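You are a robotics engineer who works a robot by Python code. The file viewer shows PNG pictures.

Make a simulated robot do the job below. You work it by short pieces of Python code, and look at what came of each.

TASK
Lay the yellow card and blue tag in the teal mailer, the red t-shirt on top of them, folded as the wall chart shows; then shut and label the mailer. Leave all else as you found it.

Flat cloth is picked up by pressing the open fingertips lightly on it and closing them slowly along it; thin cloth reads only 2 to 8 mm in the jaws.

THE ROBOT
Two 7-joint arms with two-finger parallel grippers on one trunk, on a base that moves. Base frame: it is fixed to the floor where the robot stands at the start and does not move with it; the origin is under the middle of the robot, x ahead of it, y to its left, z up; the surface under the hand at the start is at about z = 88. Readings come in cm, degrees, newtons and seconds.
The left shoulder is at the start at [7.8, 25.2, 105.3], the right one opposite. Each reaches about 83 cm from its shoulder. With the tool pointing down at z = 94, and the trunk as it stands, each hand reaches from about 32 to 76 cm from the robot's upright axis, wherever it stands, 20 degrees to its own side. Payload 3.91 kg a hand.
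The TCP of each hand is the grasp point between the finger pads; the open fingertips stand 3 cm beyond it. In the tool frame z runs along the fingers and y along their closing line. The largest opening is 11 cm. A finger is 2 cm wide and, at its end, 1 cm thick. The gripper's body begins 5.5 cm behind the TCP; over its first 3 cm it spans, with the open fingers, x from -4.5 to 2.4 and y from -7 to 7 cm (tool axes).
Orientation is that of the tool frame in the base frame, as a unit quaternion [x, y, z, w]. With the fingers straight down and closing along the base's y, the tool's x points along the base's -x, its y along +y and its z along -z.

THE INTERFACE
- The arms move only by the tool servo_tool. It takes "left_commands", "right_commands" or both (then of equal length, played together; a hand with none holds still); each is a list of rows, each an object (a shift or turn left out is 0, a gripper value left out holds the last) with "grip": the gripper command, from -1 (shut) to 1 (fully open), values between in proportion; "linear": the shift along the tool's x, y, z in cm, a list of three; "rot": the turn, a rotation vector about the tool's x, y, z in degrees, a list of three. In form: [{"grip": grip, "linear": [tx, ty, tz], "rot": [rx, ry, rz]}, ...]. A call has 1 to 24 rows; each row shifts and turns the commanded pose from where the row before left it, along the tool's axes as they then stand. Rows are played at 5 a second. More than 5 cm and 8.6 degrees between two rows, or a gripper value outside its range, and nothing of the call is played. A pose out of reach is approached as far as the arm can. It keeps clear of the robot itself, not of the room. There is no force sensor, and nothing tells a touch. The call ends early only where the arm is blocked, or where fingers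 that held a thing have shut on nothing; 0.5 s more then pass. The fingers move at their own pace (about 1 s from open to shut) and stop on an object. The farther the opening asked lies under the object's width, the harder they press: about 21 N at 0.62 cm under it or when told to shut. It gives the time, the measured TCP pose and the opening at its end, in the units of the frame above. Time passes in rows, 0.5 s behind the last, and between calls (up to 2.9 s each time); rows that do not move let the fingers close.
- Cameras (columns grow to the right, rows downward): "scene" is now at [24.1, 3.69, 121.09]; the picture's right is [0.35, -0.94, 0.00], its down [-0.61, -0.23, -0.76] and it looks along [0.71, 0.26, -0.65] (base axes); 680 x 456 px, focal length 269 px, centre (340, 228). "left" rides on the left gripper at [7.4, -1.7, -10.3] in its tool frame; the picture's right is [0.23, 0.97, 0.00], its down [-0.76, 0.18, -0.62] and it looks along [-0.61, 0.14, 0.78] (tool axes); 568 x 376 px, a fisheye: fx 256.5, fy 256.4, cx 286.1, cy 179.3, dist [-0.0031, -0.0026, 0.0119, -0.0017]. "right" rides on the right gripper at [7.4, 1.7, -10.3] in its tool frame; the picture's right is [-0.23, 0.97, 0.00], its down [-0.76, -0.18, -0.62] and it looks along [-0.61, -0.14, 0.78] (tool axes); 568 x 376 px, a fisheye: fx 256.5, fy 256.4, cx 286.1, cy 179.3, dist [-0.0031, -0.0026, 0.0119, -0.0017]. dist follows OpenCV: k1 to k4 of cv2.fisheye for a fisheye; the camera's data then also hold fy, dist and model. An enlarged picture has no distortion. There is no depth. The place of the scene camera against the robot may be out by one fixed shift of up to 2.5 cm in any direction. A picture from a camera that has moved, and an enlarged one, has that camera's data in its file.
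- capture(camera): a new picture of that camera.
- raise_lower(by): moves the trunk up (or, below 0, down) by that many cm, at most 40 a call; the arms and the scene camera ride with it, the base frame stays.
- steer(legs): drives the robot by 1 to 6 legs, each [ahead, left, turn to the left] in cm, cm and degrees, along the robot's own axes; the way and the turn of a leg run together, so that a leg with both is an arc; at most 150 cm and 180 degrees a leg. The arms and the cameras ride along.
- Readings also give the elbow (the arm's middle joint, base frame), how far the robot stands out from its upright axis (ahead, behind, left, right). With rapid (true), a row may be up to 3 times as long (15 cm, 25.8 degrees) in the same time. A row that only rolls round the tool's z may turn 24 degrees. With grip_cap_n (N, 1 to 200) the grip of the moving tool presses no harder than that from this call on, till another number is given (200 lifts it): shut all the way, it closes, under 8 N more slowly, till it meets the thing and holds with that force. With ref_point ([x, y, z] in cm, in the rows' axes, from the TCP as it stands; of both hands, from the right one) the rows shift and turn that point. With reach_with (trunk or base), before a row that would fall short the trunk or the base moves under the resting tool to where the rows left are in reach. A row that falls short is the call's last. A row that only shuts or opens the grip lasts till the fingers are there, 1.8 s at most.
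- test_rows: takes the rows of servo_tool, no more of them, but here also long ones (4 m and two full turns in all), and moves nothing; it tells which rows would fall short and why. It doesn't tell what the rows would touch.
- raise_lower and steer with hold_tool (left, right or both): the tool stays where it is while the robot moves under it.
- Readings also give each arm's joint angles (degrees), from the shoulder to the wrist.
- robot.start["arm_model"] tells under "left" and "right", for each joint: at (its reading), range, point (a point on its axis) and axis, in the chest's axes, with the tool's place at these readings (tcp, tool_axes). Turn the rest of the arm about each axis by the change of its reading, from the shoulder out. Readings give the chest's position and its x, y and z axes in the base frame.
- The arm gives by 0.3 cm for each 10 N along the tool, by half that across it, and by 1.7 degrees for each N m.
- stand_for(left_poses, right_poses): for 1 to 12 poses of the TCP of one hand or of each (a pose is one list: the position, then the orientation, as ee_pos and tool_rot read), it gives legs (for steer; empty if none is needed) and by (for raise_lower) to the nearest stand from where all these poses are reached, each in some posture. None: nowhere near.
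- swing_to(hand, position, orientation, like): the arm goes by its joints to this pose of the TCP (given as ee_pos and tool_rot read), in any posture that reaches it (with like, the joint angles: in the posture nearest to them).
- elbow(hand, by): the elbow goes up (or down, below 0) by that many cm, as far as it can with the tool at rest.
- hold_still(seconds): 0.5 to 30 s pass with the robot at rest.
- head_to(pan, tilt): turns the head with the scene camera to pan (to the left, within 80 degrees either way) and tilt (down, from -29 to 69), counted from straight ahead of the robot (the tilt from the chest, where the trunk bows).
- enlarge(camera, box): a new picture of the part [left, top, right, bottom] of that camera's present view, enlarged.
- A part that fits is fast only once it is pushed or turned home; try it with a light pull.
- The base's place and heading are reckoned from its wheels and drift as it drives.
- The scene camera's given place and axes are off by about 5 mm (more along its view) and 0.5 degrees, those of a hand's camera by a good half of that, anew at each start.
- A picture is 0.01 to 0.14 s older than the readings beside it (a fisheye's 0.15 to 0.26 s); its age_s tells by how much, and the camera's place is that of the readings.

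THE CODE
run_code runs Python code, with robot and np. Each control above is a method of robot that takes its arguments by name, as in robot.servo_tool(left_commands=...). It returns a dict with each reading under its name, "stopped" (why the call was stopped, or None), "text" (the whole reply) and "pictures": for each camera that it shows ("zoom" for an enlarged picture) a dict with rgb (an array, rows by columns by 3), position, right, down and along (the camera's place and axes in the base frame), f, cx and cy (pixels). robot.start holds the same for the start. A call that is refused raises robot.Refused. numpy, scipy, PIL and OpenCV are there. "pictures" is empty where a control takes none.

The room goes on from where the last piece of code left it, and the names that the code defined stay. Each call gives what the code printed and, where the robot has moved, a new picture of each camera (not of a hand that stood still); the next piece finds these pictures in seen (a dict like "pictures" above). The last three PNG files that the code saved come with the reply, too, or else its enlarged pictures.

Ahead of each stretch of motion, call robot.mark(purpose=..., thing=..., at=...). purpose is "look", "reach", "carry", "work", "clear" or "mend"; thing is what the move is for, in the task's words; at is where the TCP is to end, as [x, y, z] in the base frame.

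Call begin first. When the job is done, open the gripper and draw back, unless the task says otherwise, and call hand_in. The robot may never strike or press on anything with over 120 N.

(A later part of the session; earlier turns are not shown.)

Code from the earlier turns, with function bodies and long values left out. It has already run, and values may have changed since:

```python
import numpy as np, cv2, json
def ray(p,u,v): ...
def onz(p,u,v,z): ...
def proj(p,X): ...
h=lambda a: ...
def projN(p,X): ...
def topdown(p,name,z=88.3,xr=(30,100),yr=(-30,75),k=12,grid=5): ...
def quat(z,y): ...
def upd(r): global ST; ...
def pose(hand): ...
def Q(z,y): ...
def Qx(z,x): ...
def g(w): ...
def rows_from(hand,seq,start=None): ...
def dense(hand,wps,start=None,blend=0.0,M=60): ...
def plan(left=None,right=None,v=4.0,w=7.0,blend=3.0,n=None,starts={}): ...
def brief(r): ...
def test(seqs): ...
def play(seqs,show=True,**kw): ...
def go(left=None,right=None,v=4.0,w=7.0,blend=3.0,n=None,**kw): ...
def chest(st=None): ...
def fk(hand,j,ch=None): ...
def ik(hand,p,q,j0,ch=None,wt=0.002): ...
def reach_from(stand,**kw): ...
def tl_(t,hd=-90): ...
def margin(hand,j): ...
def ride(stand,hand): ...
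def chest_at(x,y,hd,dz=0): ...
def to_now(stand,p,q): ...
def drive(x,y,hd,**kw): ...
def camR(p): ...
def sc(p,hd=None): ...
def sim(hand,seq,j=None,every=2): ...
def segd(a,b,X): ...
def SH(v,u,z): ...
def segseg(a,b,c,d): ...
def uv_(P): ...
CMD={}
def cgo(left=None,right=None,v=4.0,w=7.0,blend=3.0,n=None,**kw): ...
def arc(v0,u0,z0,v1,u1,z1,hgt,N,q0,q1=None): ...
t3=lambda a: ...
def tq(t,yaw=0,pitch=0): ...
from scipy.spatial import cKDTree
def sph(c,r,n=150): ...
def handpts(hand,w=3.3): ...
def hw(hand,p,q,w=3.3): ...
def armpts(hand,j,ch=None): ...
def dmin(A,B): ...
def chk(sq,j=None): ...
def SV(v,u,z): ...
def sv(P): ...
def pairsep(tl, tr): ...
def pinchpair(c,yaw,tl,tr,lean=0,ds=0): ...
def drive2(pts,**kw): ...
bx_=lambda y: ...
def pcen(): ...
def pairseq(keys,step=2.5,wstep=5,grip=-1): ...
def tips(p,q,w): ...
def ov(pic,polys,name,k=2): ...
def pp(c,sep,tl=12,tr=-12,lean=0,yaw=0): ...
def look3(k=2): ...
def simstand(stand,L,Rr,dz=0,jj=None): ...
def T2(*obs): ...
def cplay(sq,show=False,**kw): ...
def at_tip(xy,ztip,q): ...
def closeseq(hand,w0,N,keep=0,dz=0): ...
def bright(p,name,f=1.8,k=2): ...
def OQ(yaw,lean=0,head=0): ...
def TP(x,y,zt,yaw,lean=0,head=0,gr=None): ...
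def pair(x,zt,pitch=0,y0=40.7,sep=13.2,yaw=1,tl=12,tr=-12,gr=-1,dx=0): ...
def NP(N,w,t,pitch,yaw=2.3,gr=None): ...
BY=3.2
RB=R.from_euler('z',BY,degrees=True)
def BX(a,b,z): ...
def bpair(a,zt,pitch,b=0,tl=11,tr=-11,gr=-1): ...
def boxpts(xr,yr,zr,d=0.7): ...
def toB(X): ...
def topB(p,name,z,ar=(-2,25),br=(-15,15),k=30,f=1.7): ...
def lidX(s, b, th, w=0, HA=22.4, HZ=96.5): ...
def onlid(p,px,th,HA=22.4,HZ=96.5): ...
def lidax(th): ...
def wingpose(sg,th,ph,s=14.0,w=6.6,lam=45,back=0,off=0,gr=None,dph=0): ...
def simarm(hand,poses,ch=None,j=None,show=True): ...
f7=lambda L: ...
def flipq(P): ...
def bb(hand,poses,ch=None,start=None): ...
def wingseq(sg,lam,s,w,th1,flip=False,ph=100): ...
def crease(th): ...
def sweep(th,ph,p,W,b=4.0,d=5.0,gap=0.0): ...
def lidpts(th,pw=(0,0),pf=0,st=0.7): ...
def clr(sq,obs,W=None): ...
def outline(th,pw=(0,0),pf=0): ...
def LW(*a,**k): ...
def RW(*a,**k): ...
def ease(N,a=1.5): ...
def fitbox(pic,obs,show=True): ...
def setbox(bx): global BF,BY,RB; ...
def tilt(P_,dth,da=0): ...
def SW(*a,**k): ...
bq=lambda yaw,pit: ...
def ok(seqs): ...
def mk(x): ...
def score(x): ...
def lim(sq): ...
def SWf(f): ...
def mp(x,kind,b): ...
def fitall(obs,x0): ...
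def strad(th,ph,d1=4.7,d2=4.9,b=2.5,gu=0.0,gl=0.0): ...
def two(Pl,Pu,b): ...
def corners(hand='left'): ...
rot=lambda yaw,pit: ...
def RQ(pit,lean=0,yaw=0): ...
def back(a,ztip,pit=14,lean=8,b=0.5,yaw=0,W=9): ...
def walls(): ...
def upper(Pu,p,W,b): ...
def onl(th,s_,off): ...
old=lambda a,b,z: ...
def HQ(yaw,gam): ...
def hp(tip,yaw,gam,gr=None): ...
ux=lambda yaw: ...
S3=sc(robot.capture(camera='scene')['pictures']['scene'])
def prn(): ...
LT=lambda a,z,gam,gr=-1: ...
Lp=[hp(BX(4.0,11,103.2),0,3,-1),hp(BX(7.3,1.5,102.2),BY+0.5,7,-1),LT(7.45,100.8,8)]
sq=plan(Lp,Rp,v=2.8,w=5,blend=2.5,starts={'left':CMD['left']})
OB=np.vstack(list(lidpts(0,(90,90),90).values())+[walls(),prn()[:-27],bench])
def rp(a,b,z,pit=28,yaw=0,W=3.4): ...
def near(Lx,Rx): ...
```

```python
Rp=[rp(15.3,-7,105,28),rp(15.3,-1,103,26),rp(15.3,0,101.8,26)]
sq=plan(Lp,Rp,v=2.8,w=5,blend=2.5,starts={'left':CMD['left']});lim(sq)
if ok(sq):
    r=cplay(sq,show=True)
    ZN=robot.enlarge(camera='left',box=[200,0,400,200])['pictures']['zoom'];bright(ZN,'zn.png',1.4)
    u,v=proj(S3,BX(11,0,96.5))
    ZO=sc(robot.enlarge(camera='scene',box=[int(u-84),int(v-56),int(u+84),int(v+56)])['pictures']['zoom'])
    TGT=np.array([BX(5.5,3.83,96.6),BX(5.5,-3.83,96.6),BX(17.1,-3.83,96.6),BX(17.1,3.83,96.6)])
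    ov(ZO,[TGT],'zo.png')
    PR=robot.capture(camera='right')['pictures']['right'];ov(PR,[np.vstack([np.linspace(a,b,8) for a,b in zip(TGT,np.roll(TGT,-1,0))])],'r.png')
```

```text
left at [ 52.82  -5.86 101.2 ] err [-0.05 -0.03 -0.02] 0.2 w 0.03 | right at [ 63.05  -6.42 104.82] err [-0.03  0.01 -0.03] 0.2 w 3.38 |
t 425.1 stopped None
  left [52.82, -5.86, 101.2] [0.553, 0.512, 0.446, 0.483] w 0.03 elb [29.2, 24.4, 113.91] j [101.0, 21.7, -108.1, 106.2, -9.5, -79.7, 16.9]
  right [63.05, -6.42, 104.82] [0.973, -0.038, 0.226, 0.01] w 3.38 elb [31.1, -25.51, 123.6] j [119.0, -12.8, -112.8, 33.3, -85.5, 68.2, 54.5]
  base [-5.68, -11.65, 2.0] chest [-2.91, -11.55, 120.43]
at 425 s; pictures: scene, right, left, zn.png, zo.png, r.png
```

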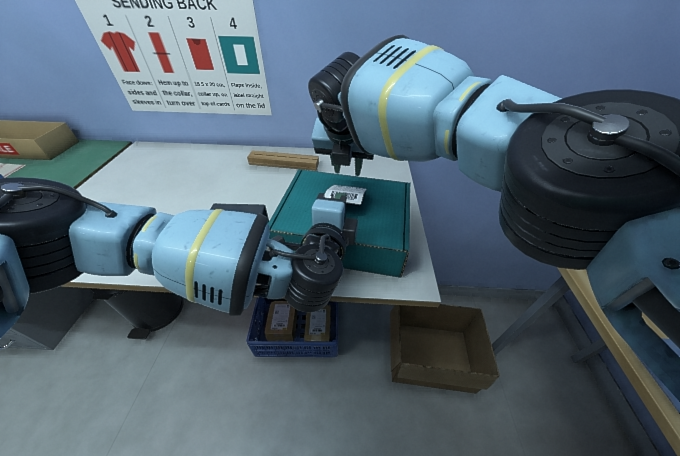

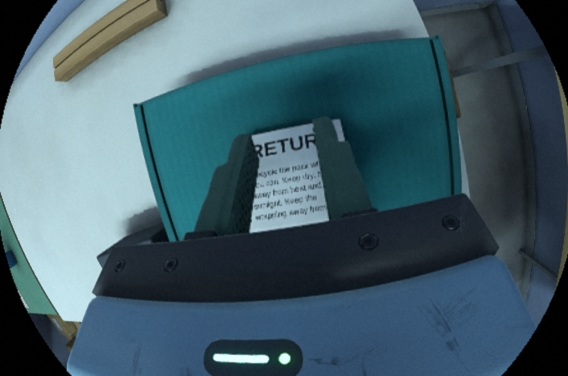

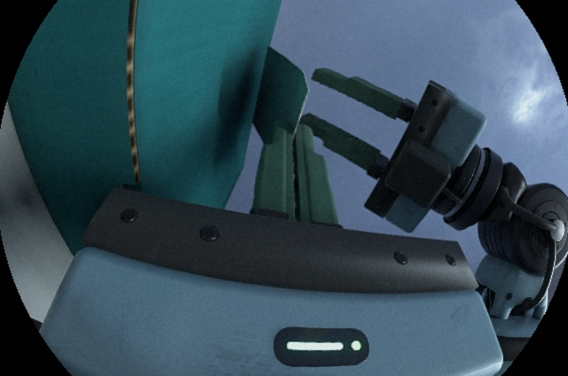

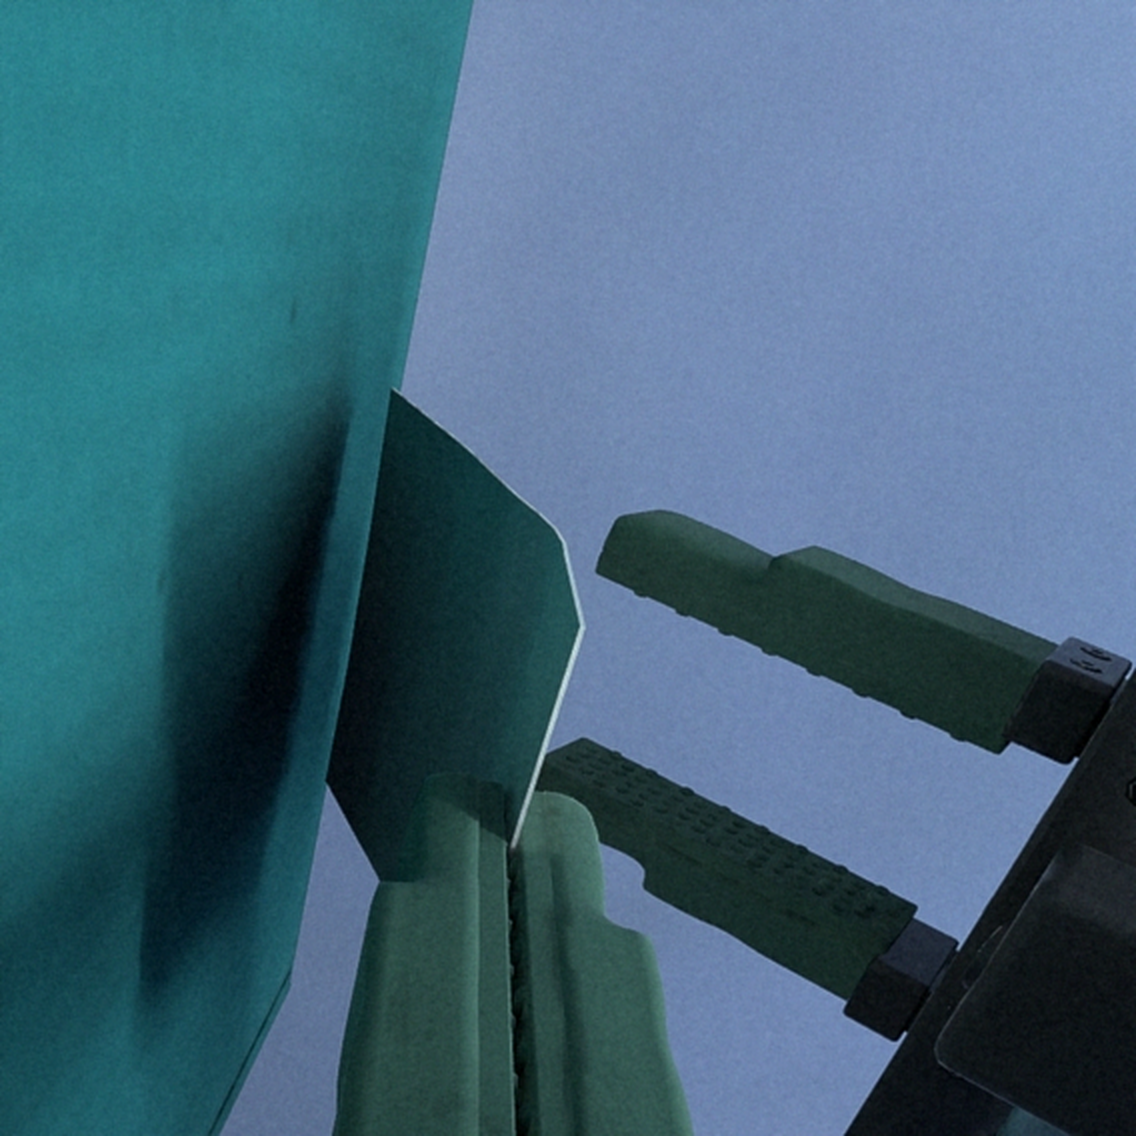

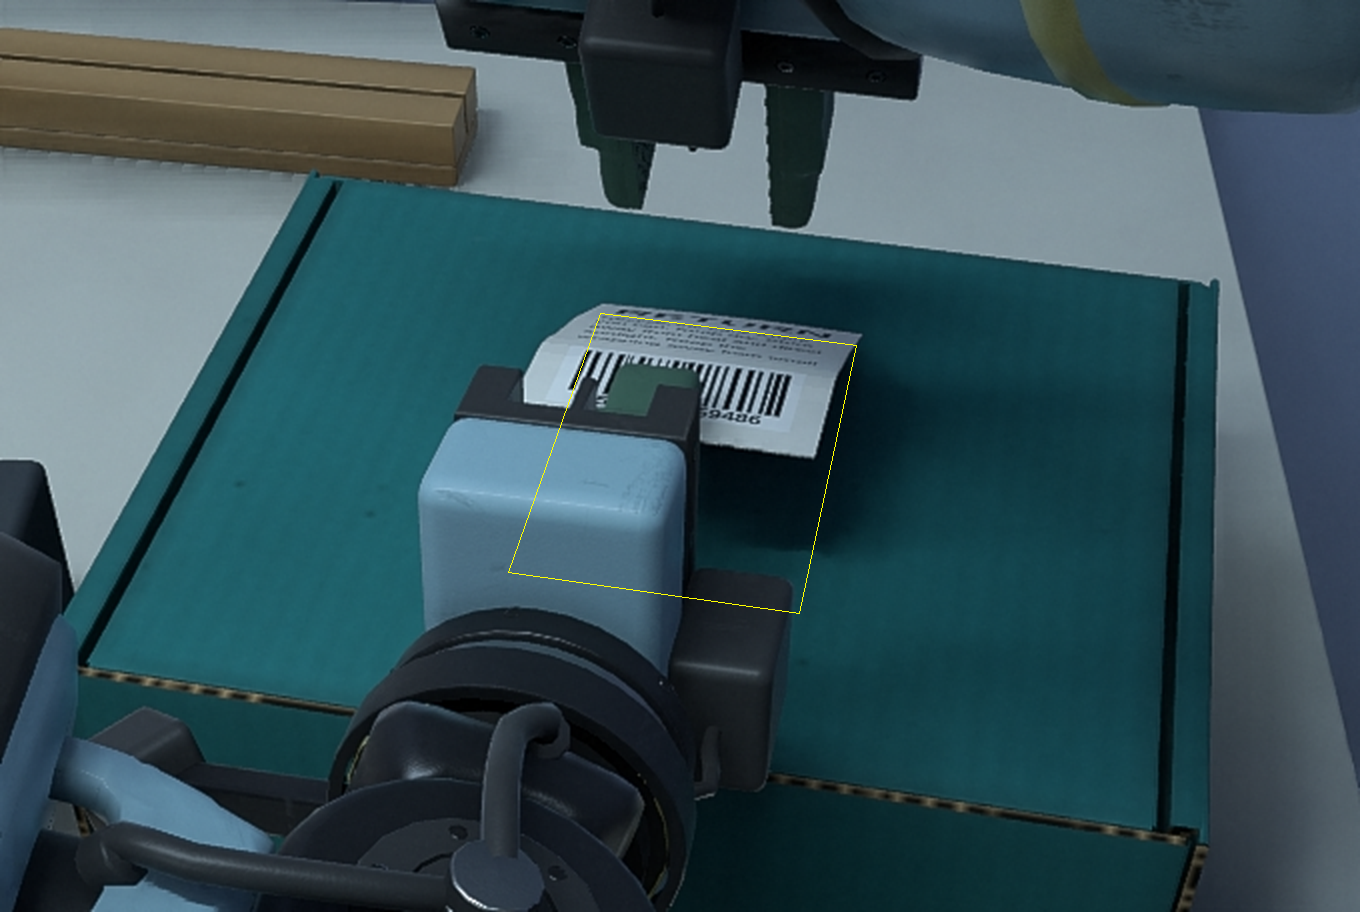

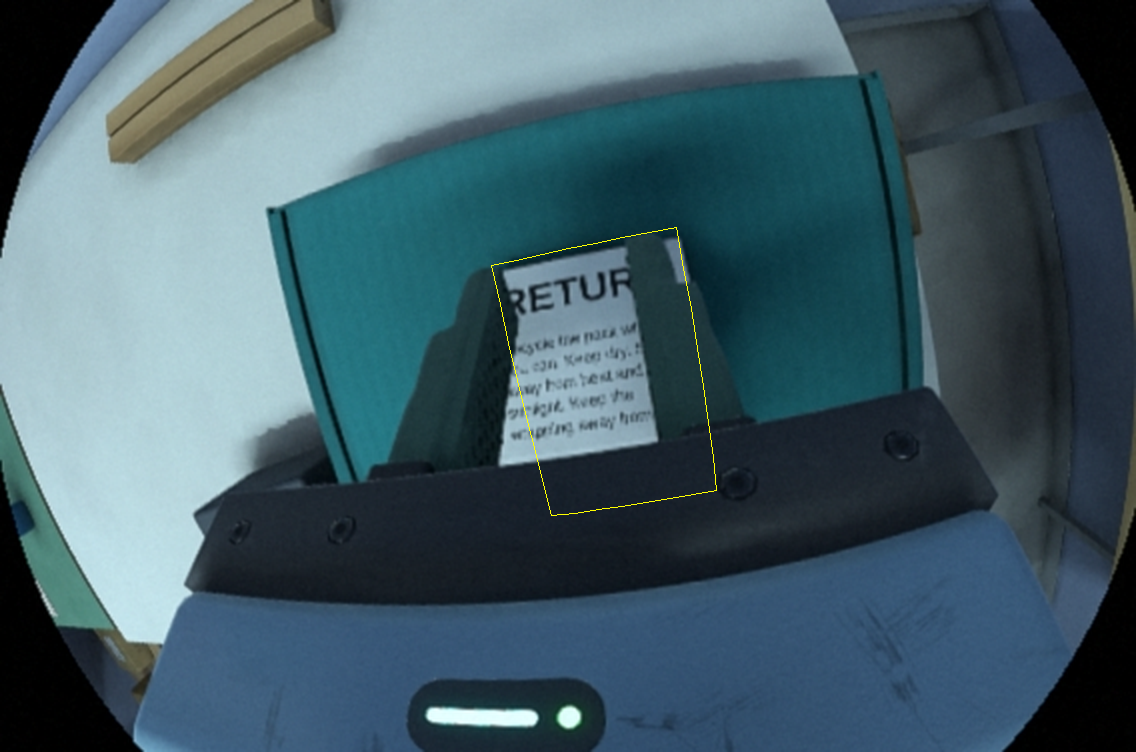

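```python
def ona(p,px,a,raw=False):
    o,d=ray(p,*(px if raw else h(px)));n=RB.apply([1,0,0]);return toB(o+d*((BX(a,0,0)-o)@n)/(d@n))
print('rear edge',ona(ZN,(470,10),22.55),ona(ZN,(310,880),22.55))
PLc=robot.capture(camera='left')['pictures']['left']
print('front edge',ona(PLc,(131,50),0.12,True),ona(PLc,(137,170),0.12,True))
for k,a,b in(('BL',(603,305),(392,389)),('BR',(862,334),(328,782))):
    X,e=T2((ZO,a),(ZN,b));print(k,toB(X),e)
print('right cam: rear corners',toB(onz(PR,*h((270,209)),96.5)),toB(onz(PR,*h((876,73)),96.5)),T2((PR,(270,209)),(ZO,(314,173))),T2((PR,(876,73)),(ZO,(1216,282))))
pR,qR=pose('right');print('right tips told',[toB(pR+qR.apply([-0.8,s*2.2,3])) for s in(-1,1)])
print('seen',toB(T2((ZN,(606,545)),(ZO,(624,207)))[0]))
```

```text
rear edge [22.55  8.86 96.54] [ 22.55 -10.72  96.19]
front edge [ 0.12  5.46 96.13] [ 0.12  1.16 96.02]
BL [16.36  3.47 97.35] [0.11, 0.11]
BR [16.33 -4.15 97.41] [0.17, 0.17]
right cam: rear corners [22.59 14.3  96.5 ] [ 22.62 -14.35  96.5 ] (array([72.06,  7.21, 96.58]), [0.04, 0.04]) (array([ 69.81, -21.24,  96.6 ]), [0.04, 0.04])
right tips told [array([ 15.28,   2.2 , 101.77]), array([ 15.27,  -2.2 , 101.78])]
seen [ 14.84   2.45 101.73]
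at 425 s; pictures: none, as the robot has not moved
```

```python
LT=lambda a,z,gam,gr=-1:hp(BX(a,-0.05,z),BY,gam,gr)
sq={'left':[LT(7.7,100.5,8.3),LT(7.95,99.9,9),LT(7.55,99.0,10),LT(7.2,98.15,10.7),LT(7.08,97.75,11)],'right':[rp(15.3,0,z,26) for z in(101.6,101.0,100.0,99.0,98.5)]};lim(sq)
robot.mark(purpose='carry',thing='label',at=[float(x) for x in sq['left'][-1][0]])
if ok(sq):
    r=cplay(sq)
    ZN=robot.enlarge(camera='left',box=[200,0,400,200])['pictures']['zoom'];bright(ZN,'zn.png',1.6)
    ZO=sc(robot.enlarge(camera='scene',box=[int(u-84),int(v-56),int(u+84),int(v+56)])['pictures']['zoom']);ov(ZO,[TGT],'zo.png')
    TG8=np.vstack([np.linspace(a,b,8) for a,b in zip(TGT,np.roll(TGT,-1,0))])
    PR=robot.capture(camera='right')['pictures']['right'];ov(PR,[TG8],'r.png')
```

```text
left at [52.47 -5.64 98.36] err [-0.07  0.01  0.04] 0.2 w 0.03 | right at [ 63.05  -6.48 101.53] err [-0.03 -0.05 -0.02] 0.2 w 3.38 |
at 427 s; pictures: scene, right, left, zn.png, zo.png, r.png
```

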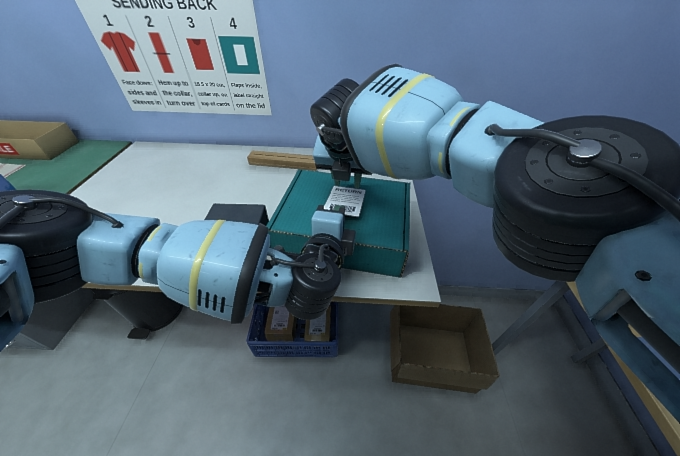

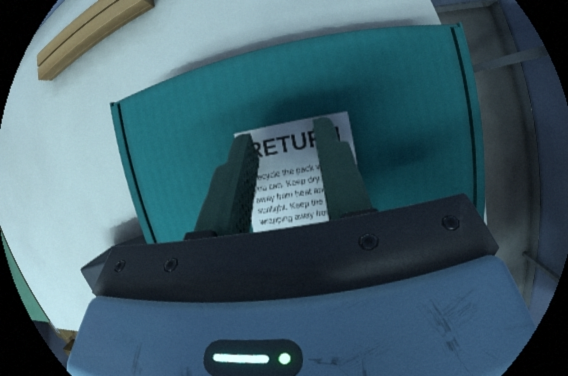

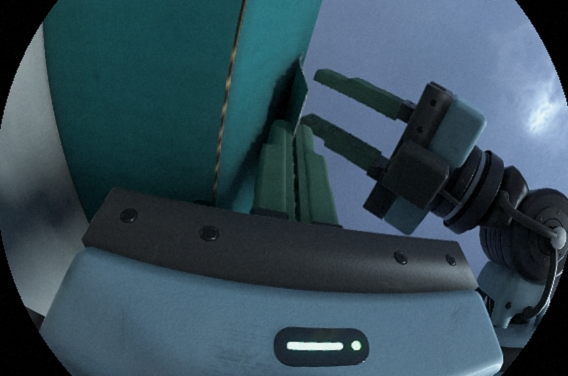

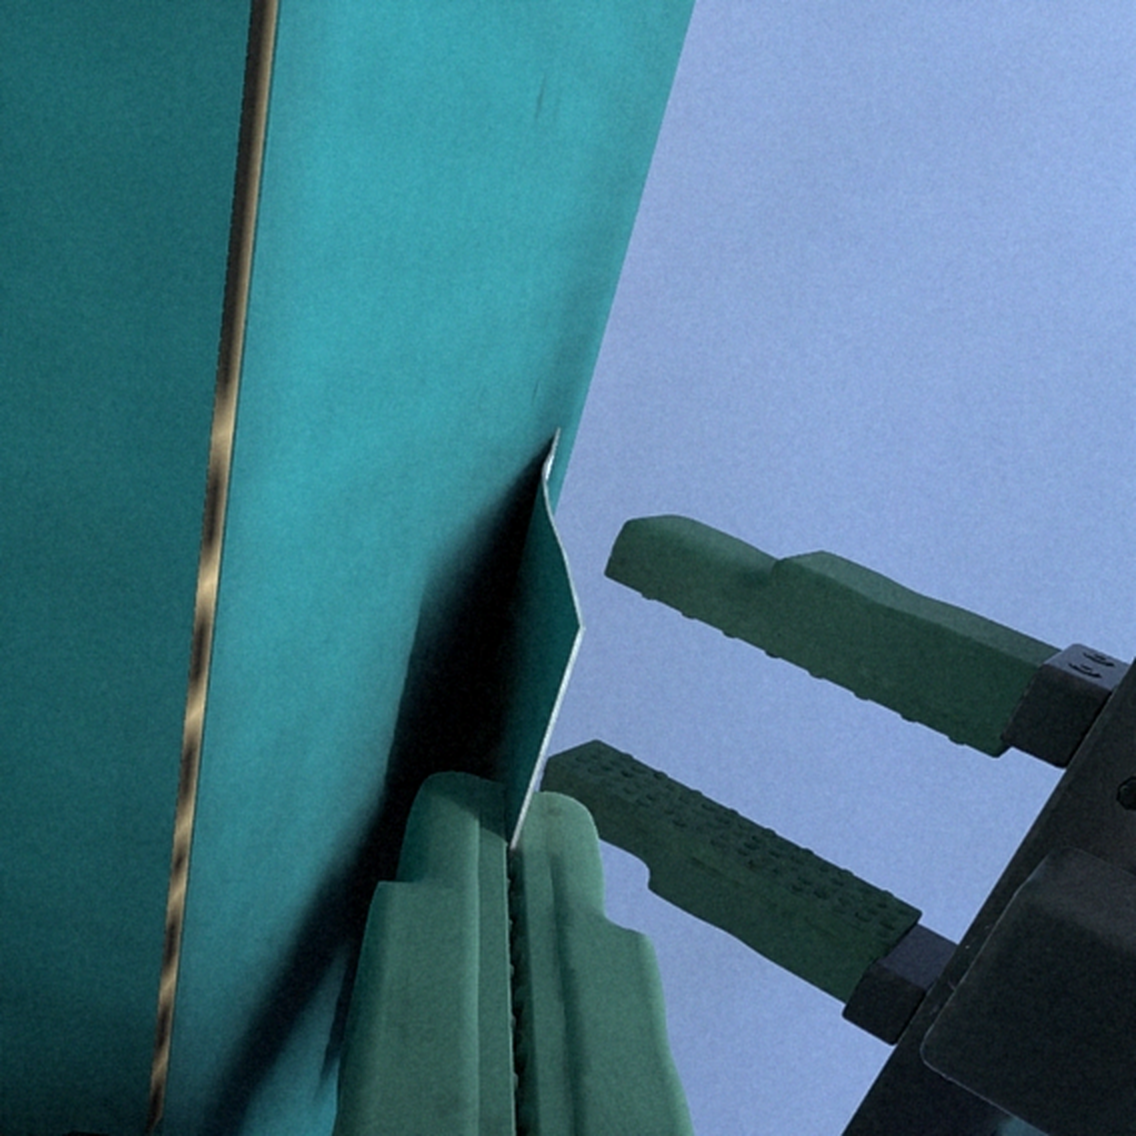

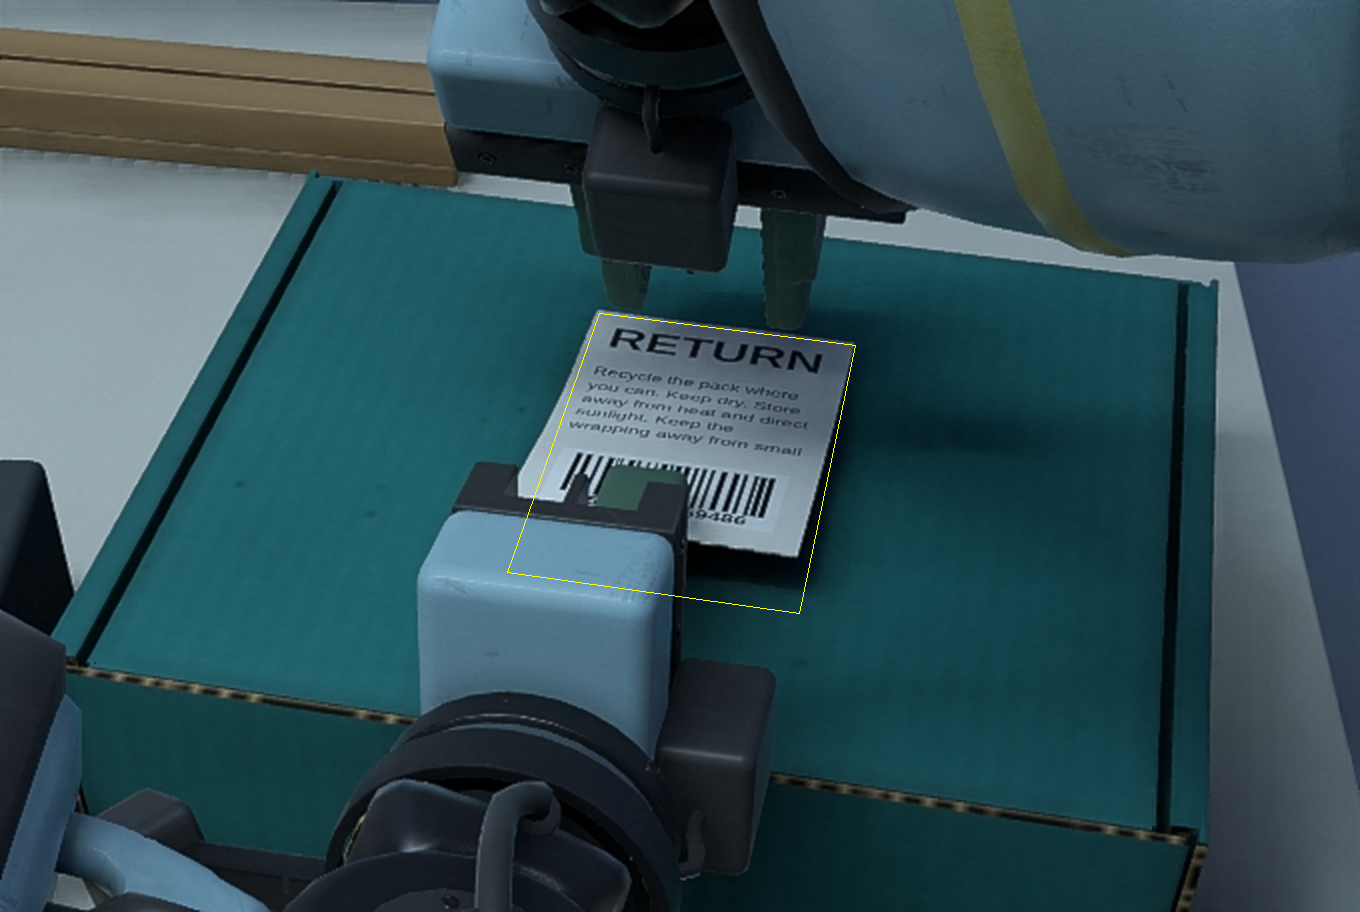

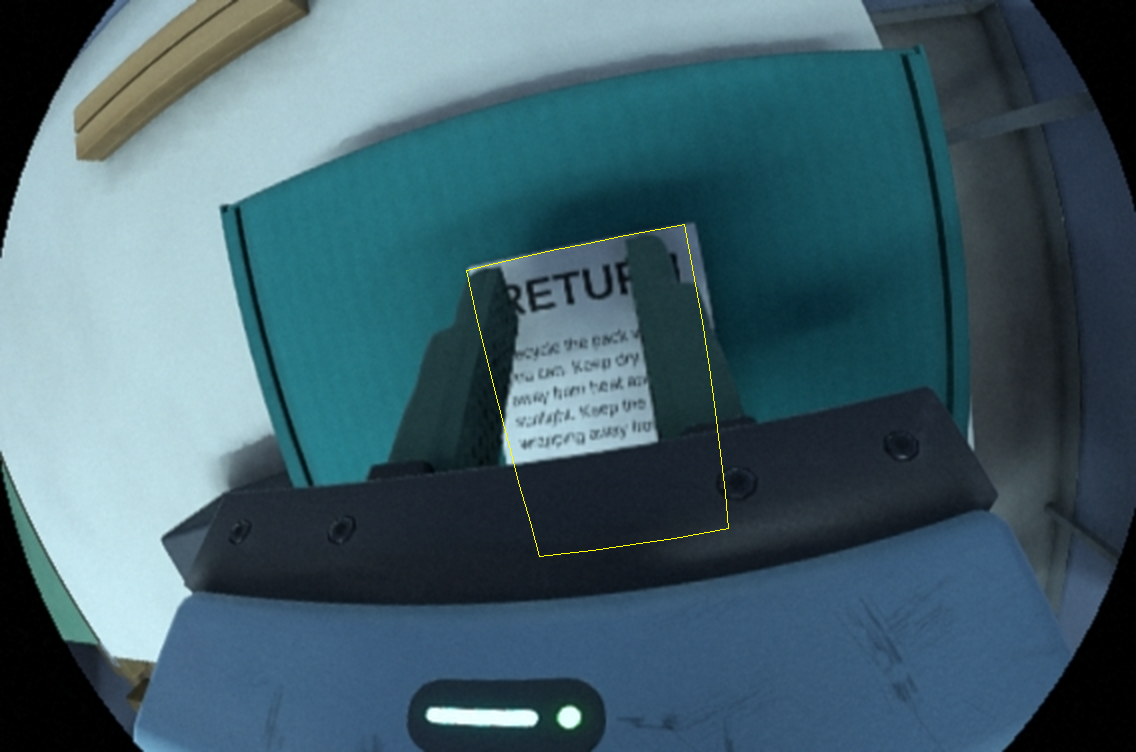

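```python
sq={'right':[rp(15.3,0,z,26) for z in(97.7,97.0,96.55,96.25,96.25)]};lim(sq)
robot.mark(purpose='work',thing='label',at=[float(x) for x in sq['right'][-1][0]])
if ok(sq):
    r=cplay(sq)
    pR,qR=pose('right');print([toB(pR+qR.apply([-0.8,s*2.2,3])) for s in(-1,1)])
    ZN=robot.enlarge(camera='left',box=[240,30,380,170])['pictures']['zoom'];bright(ZN,'zn.png',1.6)
    ZO=sc(robot.enlarge(camera='scene',box=[int(u-54),int(v-36),int(u+54),int(v+36)])['pictures']['zoom']);ov(ZO,[TGT],'zo.png')
```

```text
right at [63.01 -6.45 99.84] err [-0.07 -0.02  0.54] 0.5 w 3.38 |
[array([15.26,  2.16, 96.79]), array([15.25, -2.24, 96.81])]
at 428 s; pictures: scene, right, zn.png, zo.png
```

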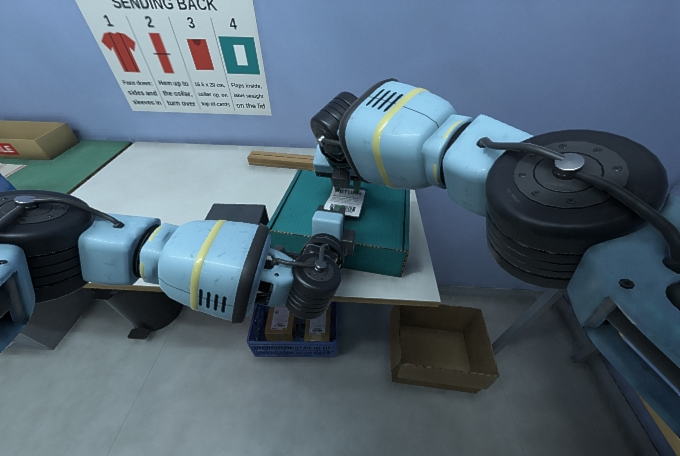

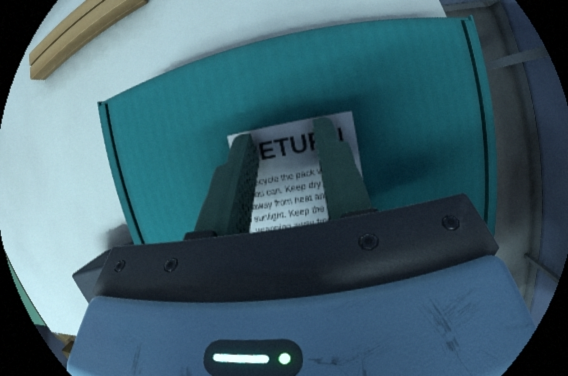

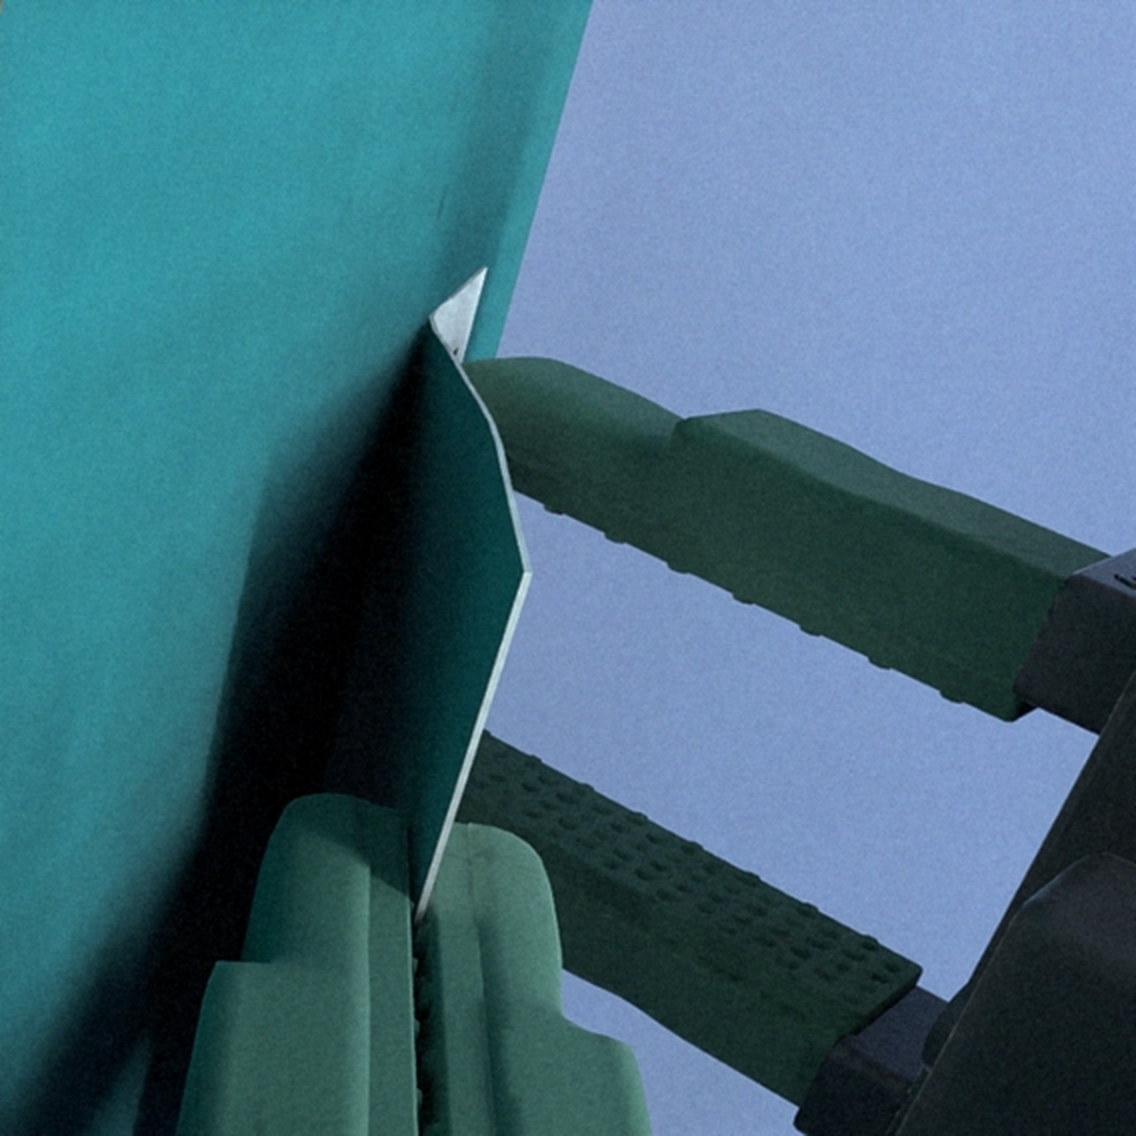

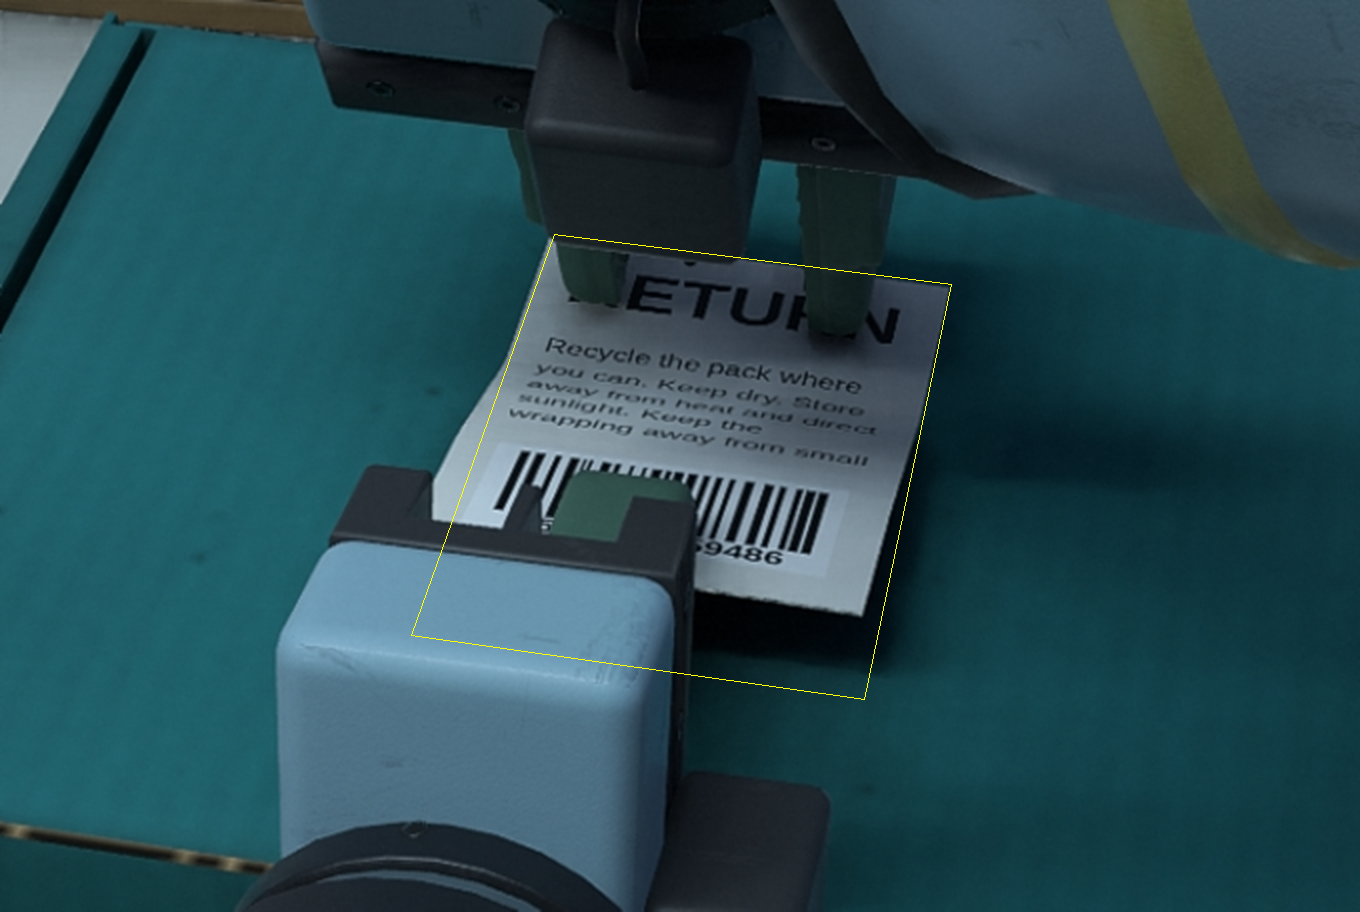

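```python
s0=[LT(7.08,98.1,11,g(1.4)),LT(7.0,98.35,11,g(1.4))]
sq=plan(left=[LT(3.0,99.0,11,g(1.4)),hp(BX(-0.5,5,101.5),BY,13,g(3)),hp(BX(-2,17,104),BY,15,g(6))],v=3.0,blend=2,starts={'left':s0[-1][:2]})
sq['left']=s0+[(p,q,max(gr,g(1.4))) for p,q,gr in sq['left']];lim(sq);clr(sq,OB);chk(sq)
robot.mark(purpose='clear',thing='label',at=[float(x) for x in sq['left'][-1][0]])
if ok(sq):
    r=cplay(sq)
    ZO=sc(robot.enlarge(camera='scene',box=[int(u-54),int(v-36),int(u+54),int(v+36)])['pictures']['zoom']);ov(ZO,[TGT],'zo.png')
    PLc=robot.capture(camera='left')['pictures']['left'];bright(PLc,'l.png',1.4)
```

```text
left [0.1, 0.1, 0.1, 0.7, 1.7, 2.4, 3.1, 3.5, 4.0, 4.5, 4.9] [ 109.   59. -111.  135.   -5.  -69.   11.]
clear [2.1, 1.9, 2.6, 4.3, 4.5, 5.3, 6.6, 7.0, 8.4, 10.5, 11.6]
{'left': array([ 109.,   59., -111.,  135.,   -5.,  -69.,   11.]), 'right': array([ 114.,  -13., -115.,   33.,  -88.,   64.,   57.])}
 left at [ 44.74  12.1  104.79] err [-0.14  0.04  0.01] 0.3 w 5.97 |
at 430 s; pictures: scene, left, zo.png, l.png
```

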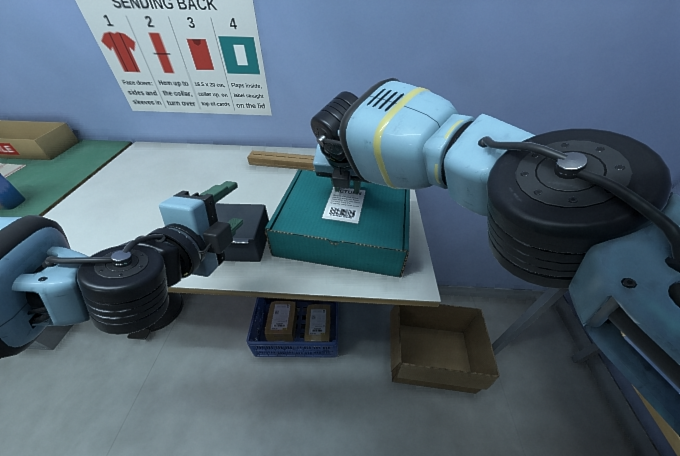

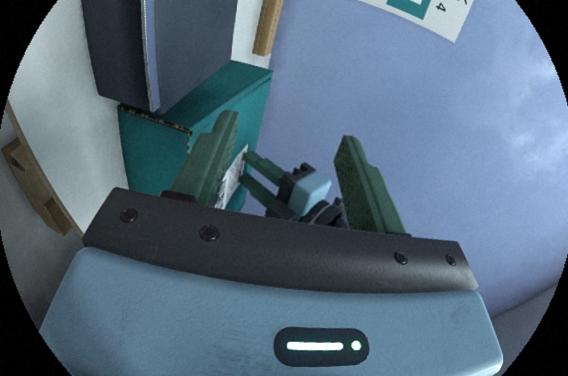

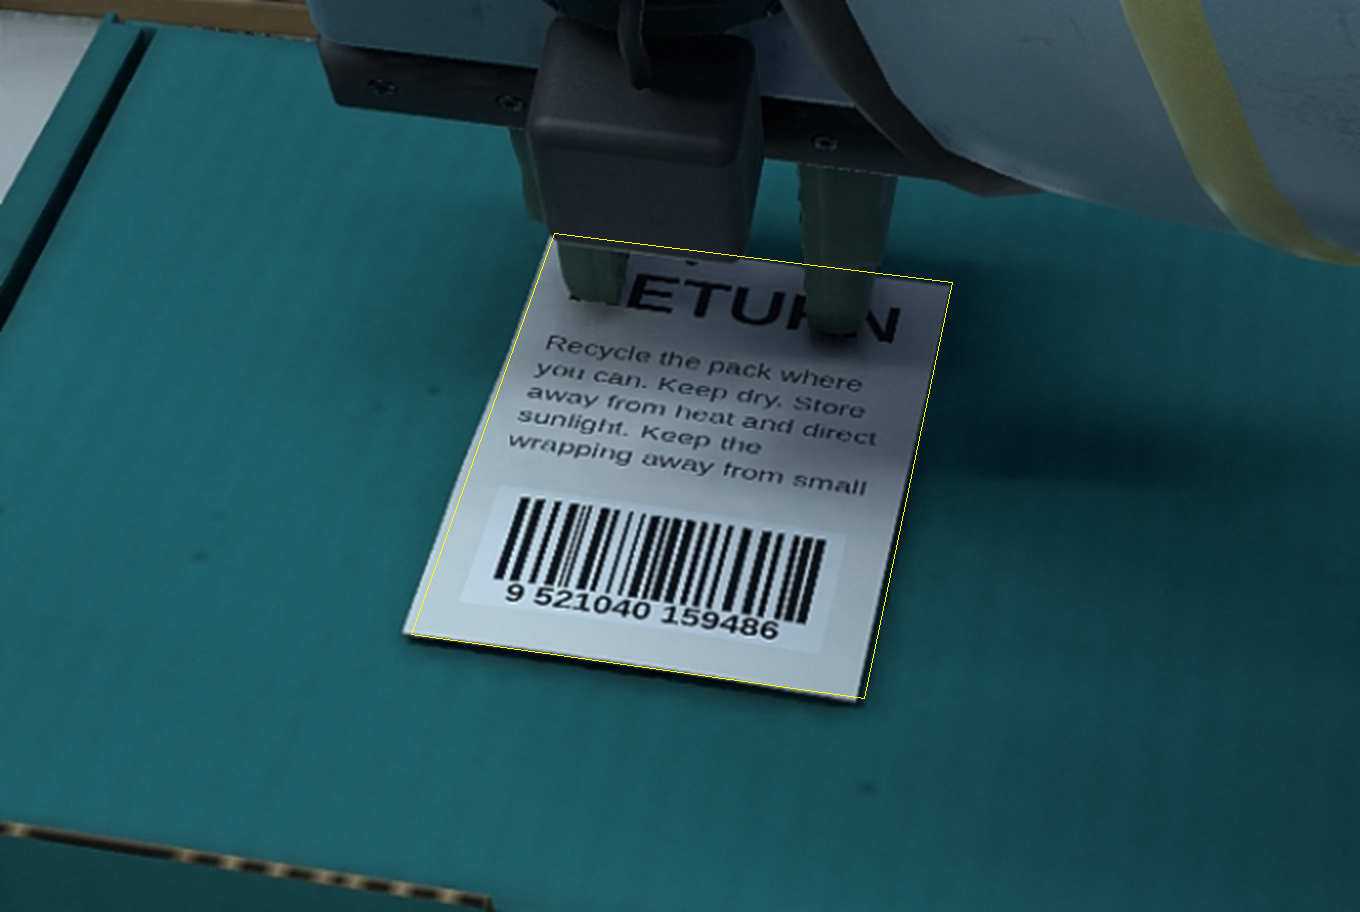

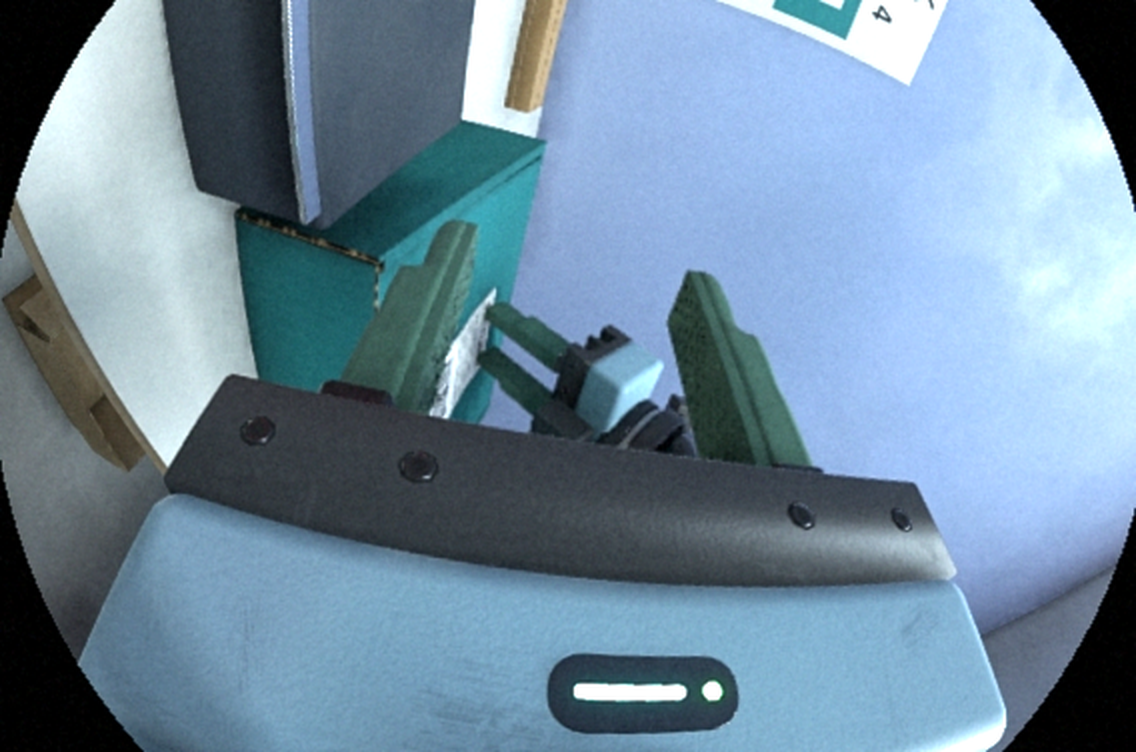

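```python
pts_=[(15.3,97.1),(14.2,97.9),(12.3,97.8),(11.35,97.1),(11.3,96.55),(11.3,96.3),(11.3,96.3),(11.3,96.3),(11.3,97.1),(10.2,97.9),(8.2,97.8),(7.25,97.1),(7.2,96.55),(7.2,96.3),(7.2,96.3)]
sq={'right':[rp(a,0.1,z,26) for a,z in pts_]};lim(sq);chk(sq)
robot.mark(purpose='work',thing='label',at=[float(x) for x in sq['right'][-1][0]])
if ok(sq):
    r=cplay(sq)
    ZN=robot.enlarge(camera='left',box=[195,130,305,225])['pictures']['zoom'];bright(ZN,'zn.png',1.4)
    PR=robot.capture(camera='right')['pictures']['right'];ov(PR,[TG8],'r.png')
```

```text
clear [11.8, 11.3, 10.3, 9.8, 9.7, 9.7, 9.7, 9.7, 9.8, 9.6, 9.2, 9.1, 9.0, 8.9, 8.9]
{'left': array([ 111.,   59., -113.,  135.,   -6.,  -69.,   12.]), 'right': array([ 123.,   -4., -117.,   67.,  -93.,   63.,   81.])}
 right at [54.99 -5.72 99.72] err [-0.03 -0.03  0.37] 0.5 w 3.37 |
at 434 s; pictures: scene, right, zn.png, r.png
```

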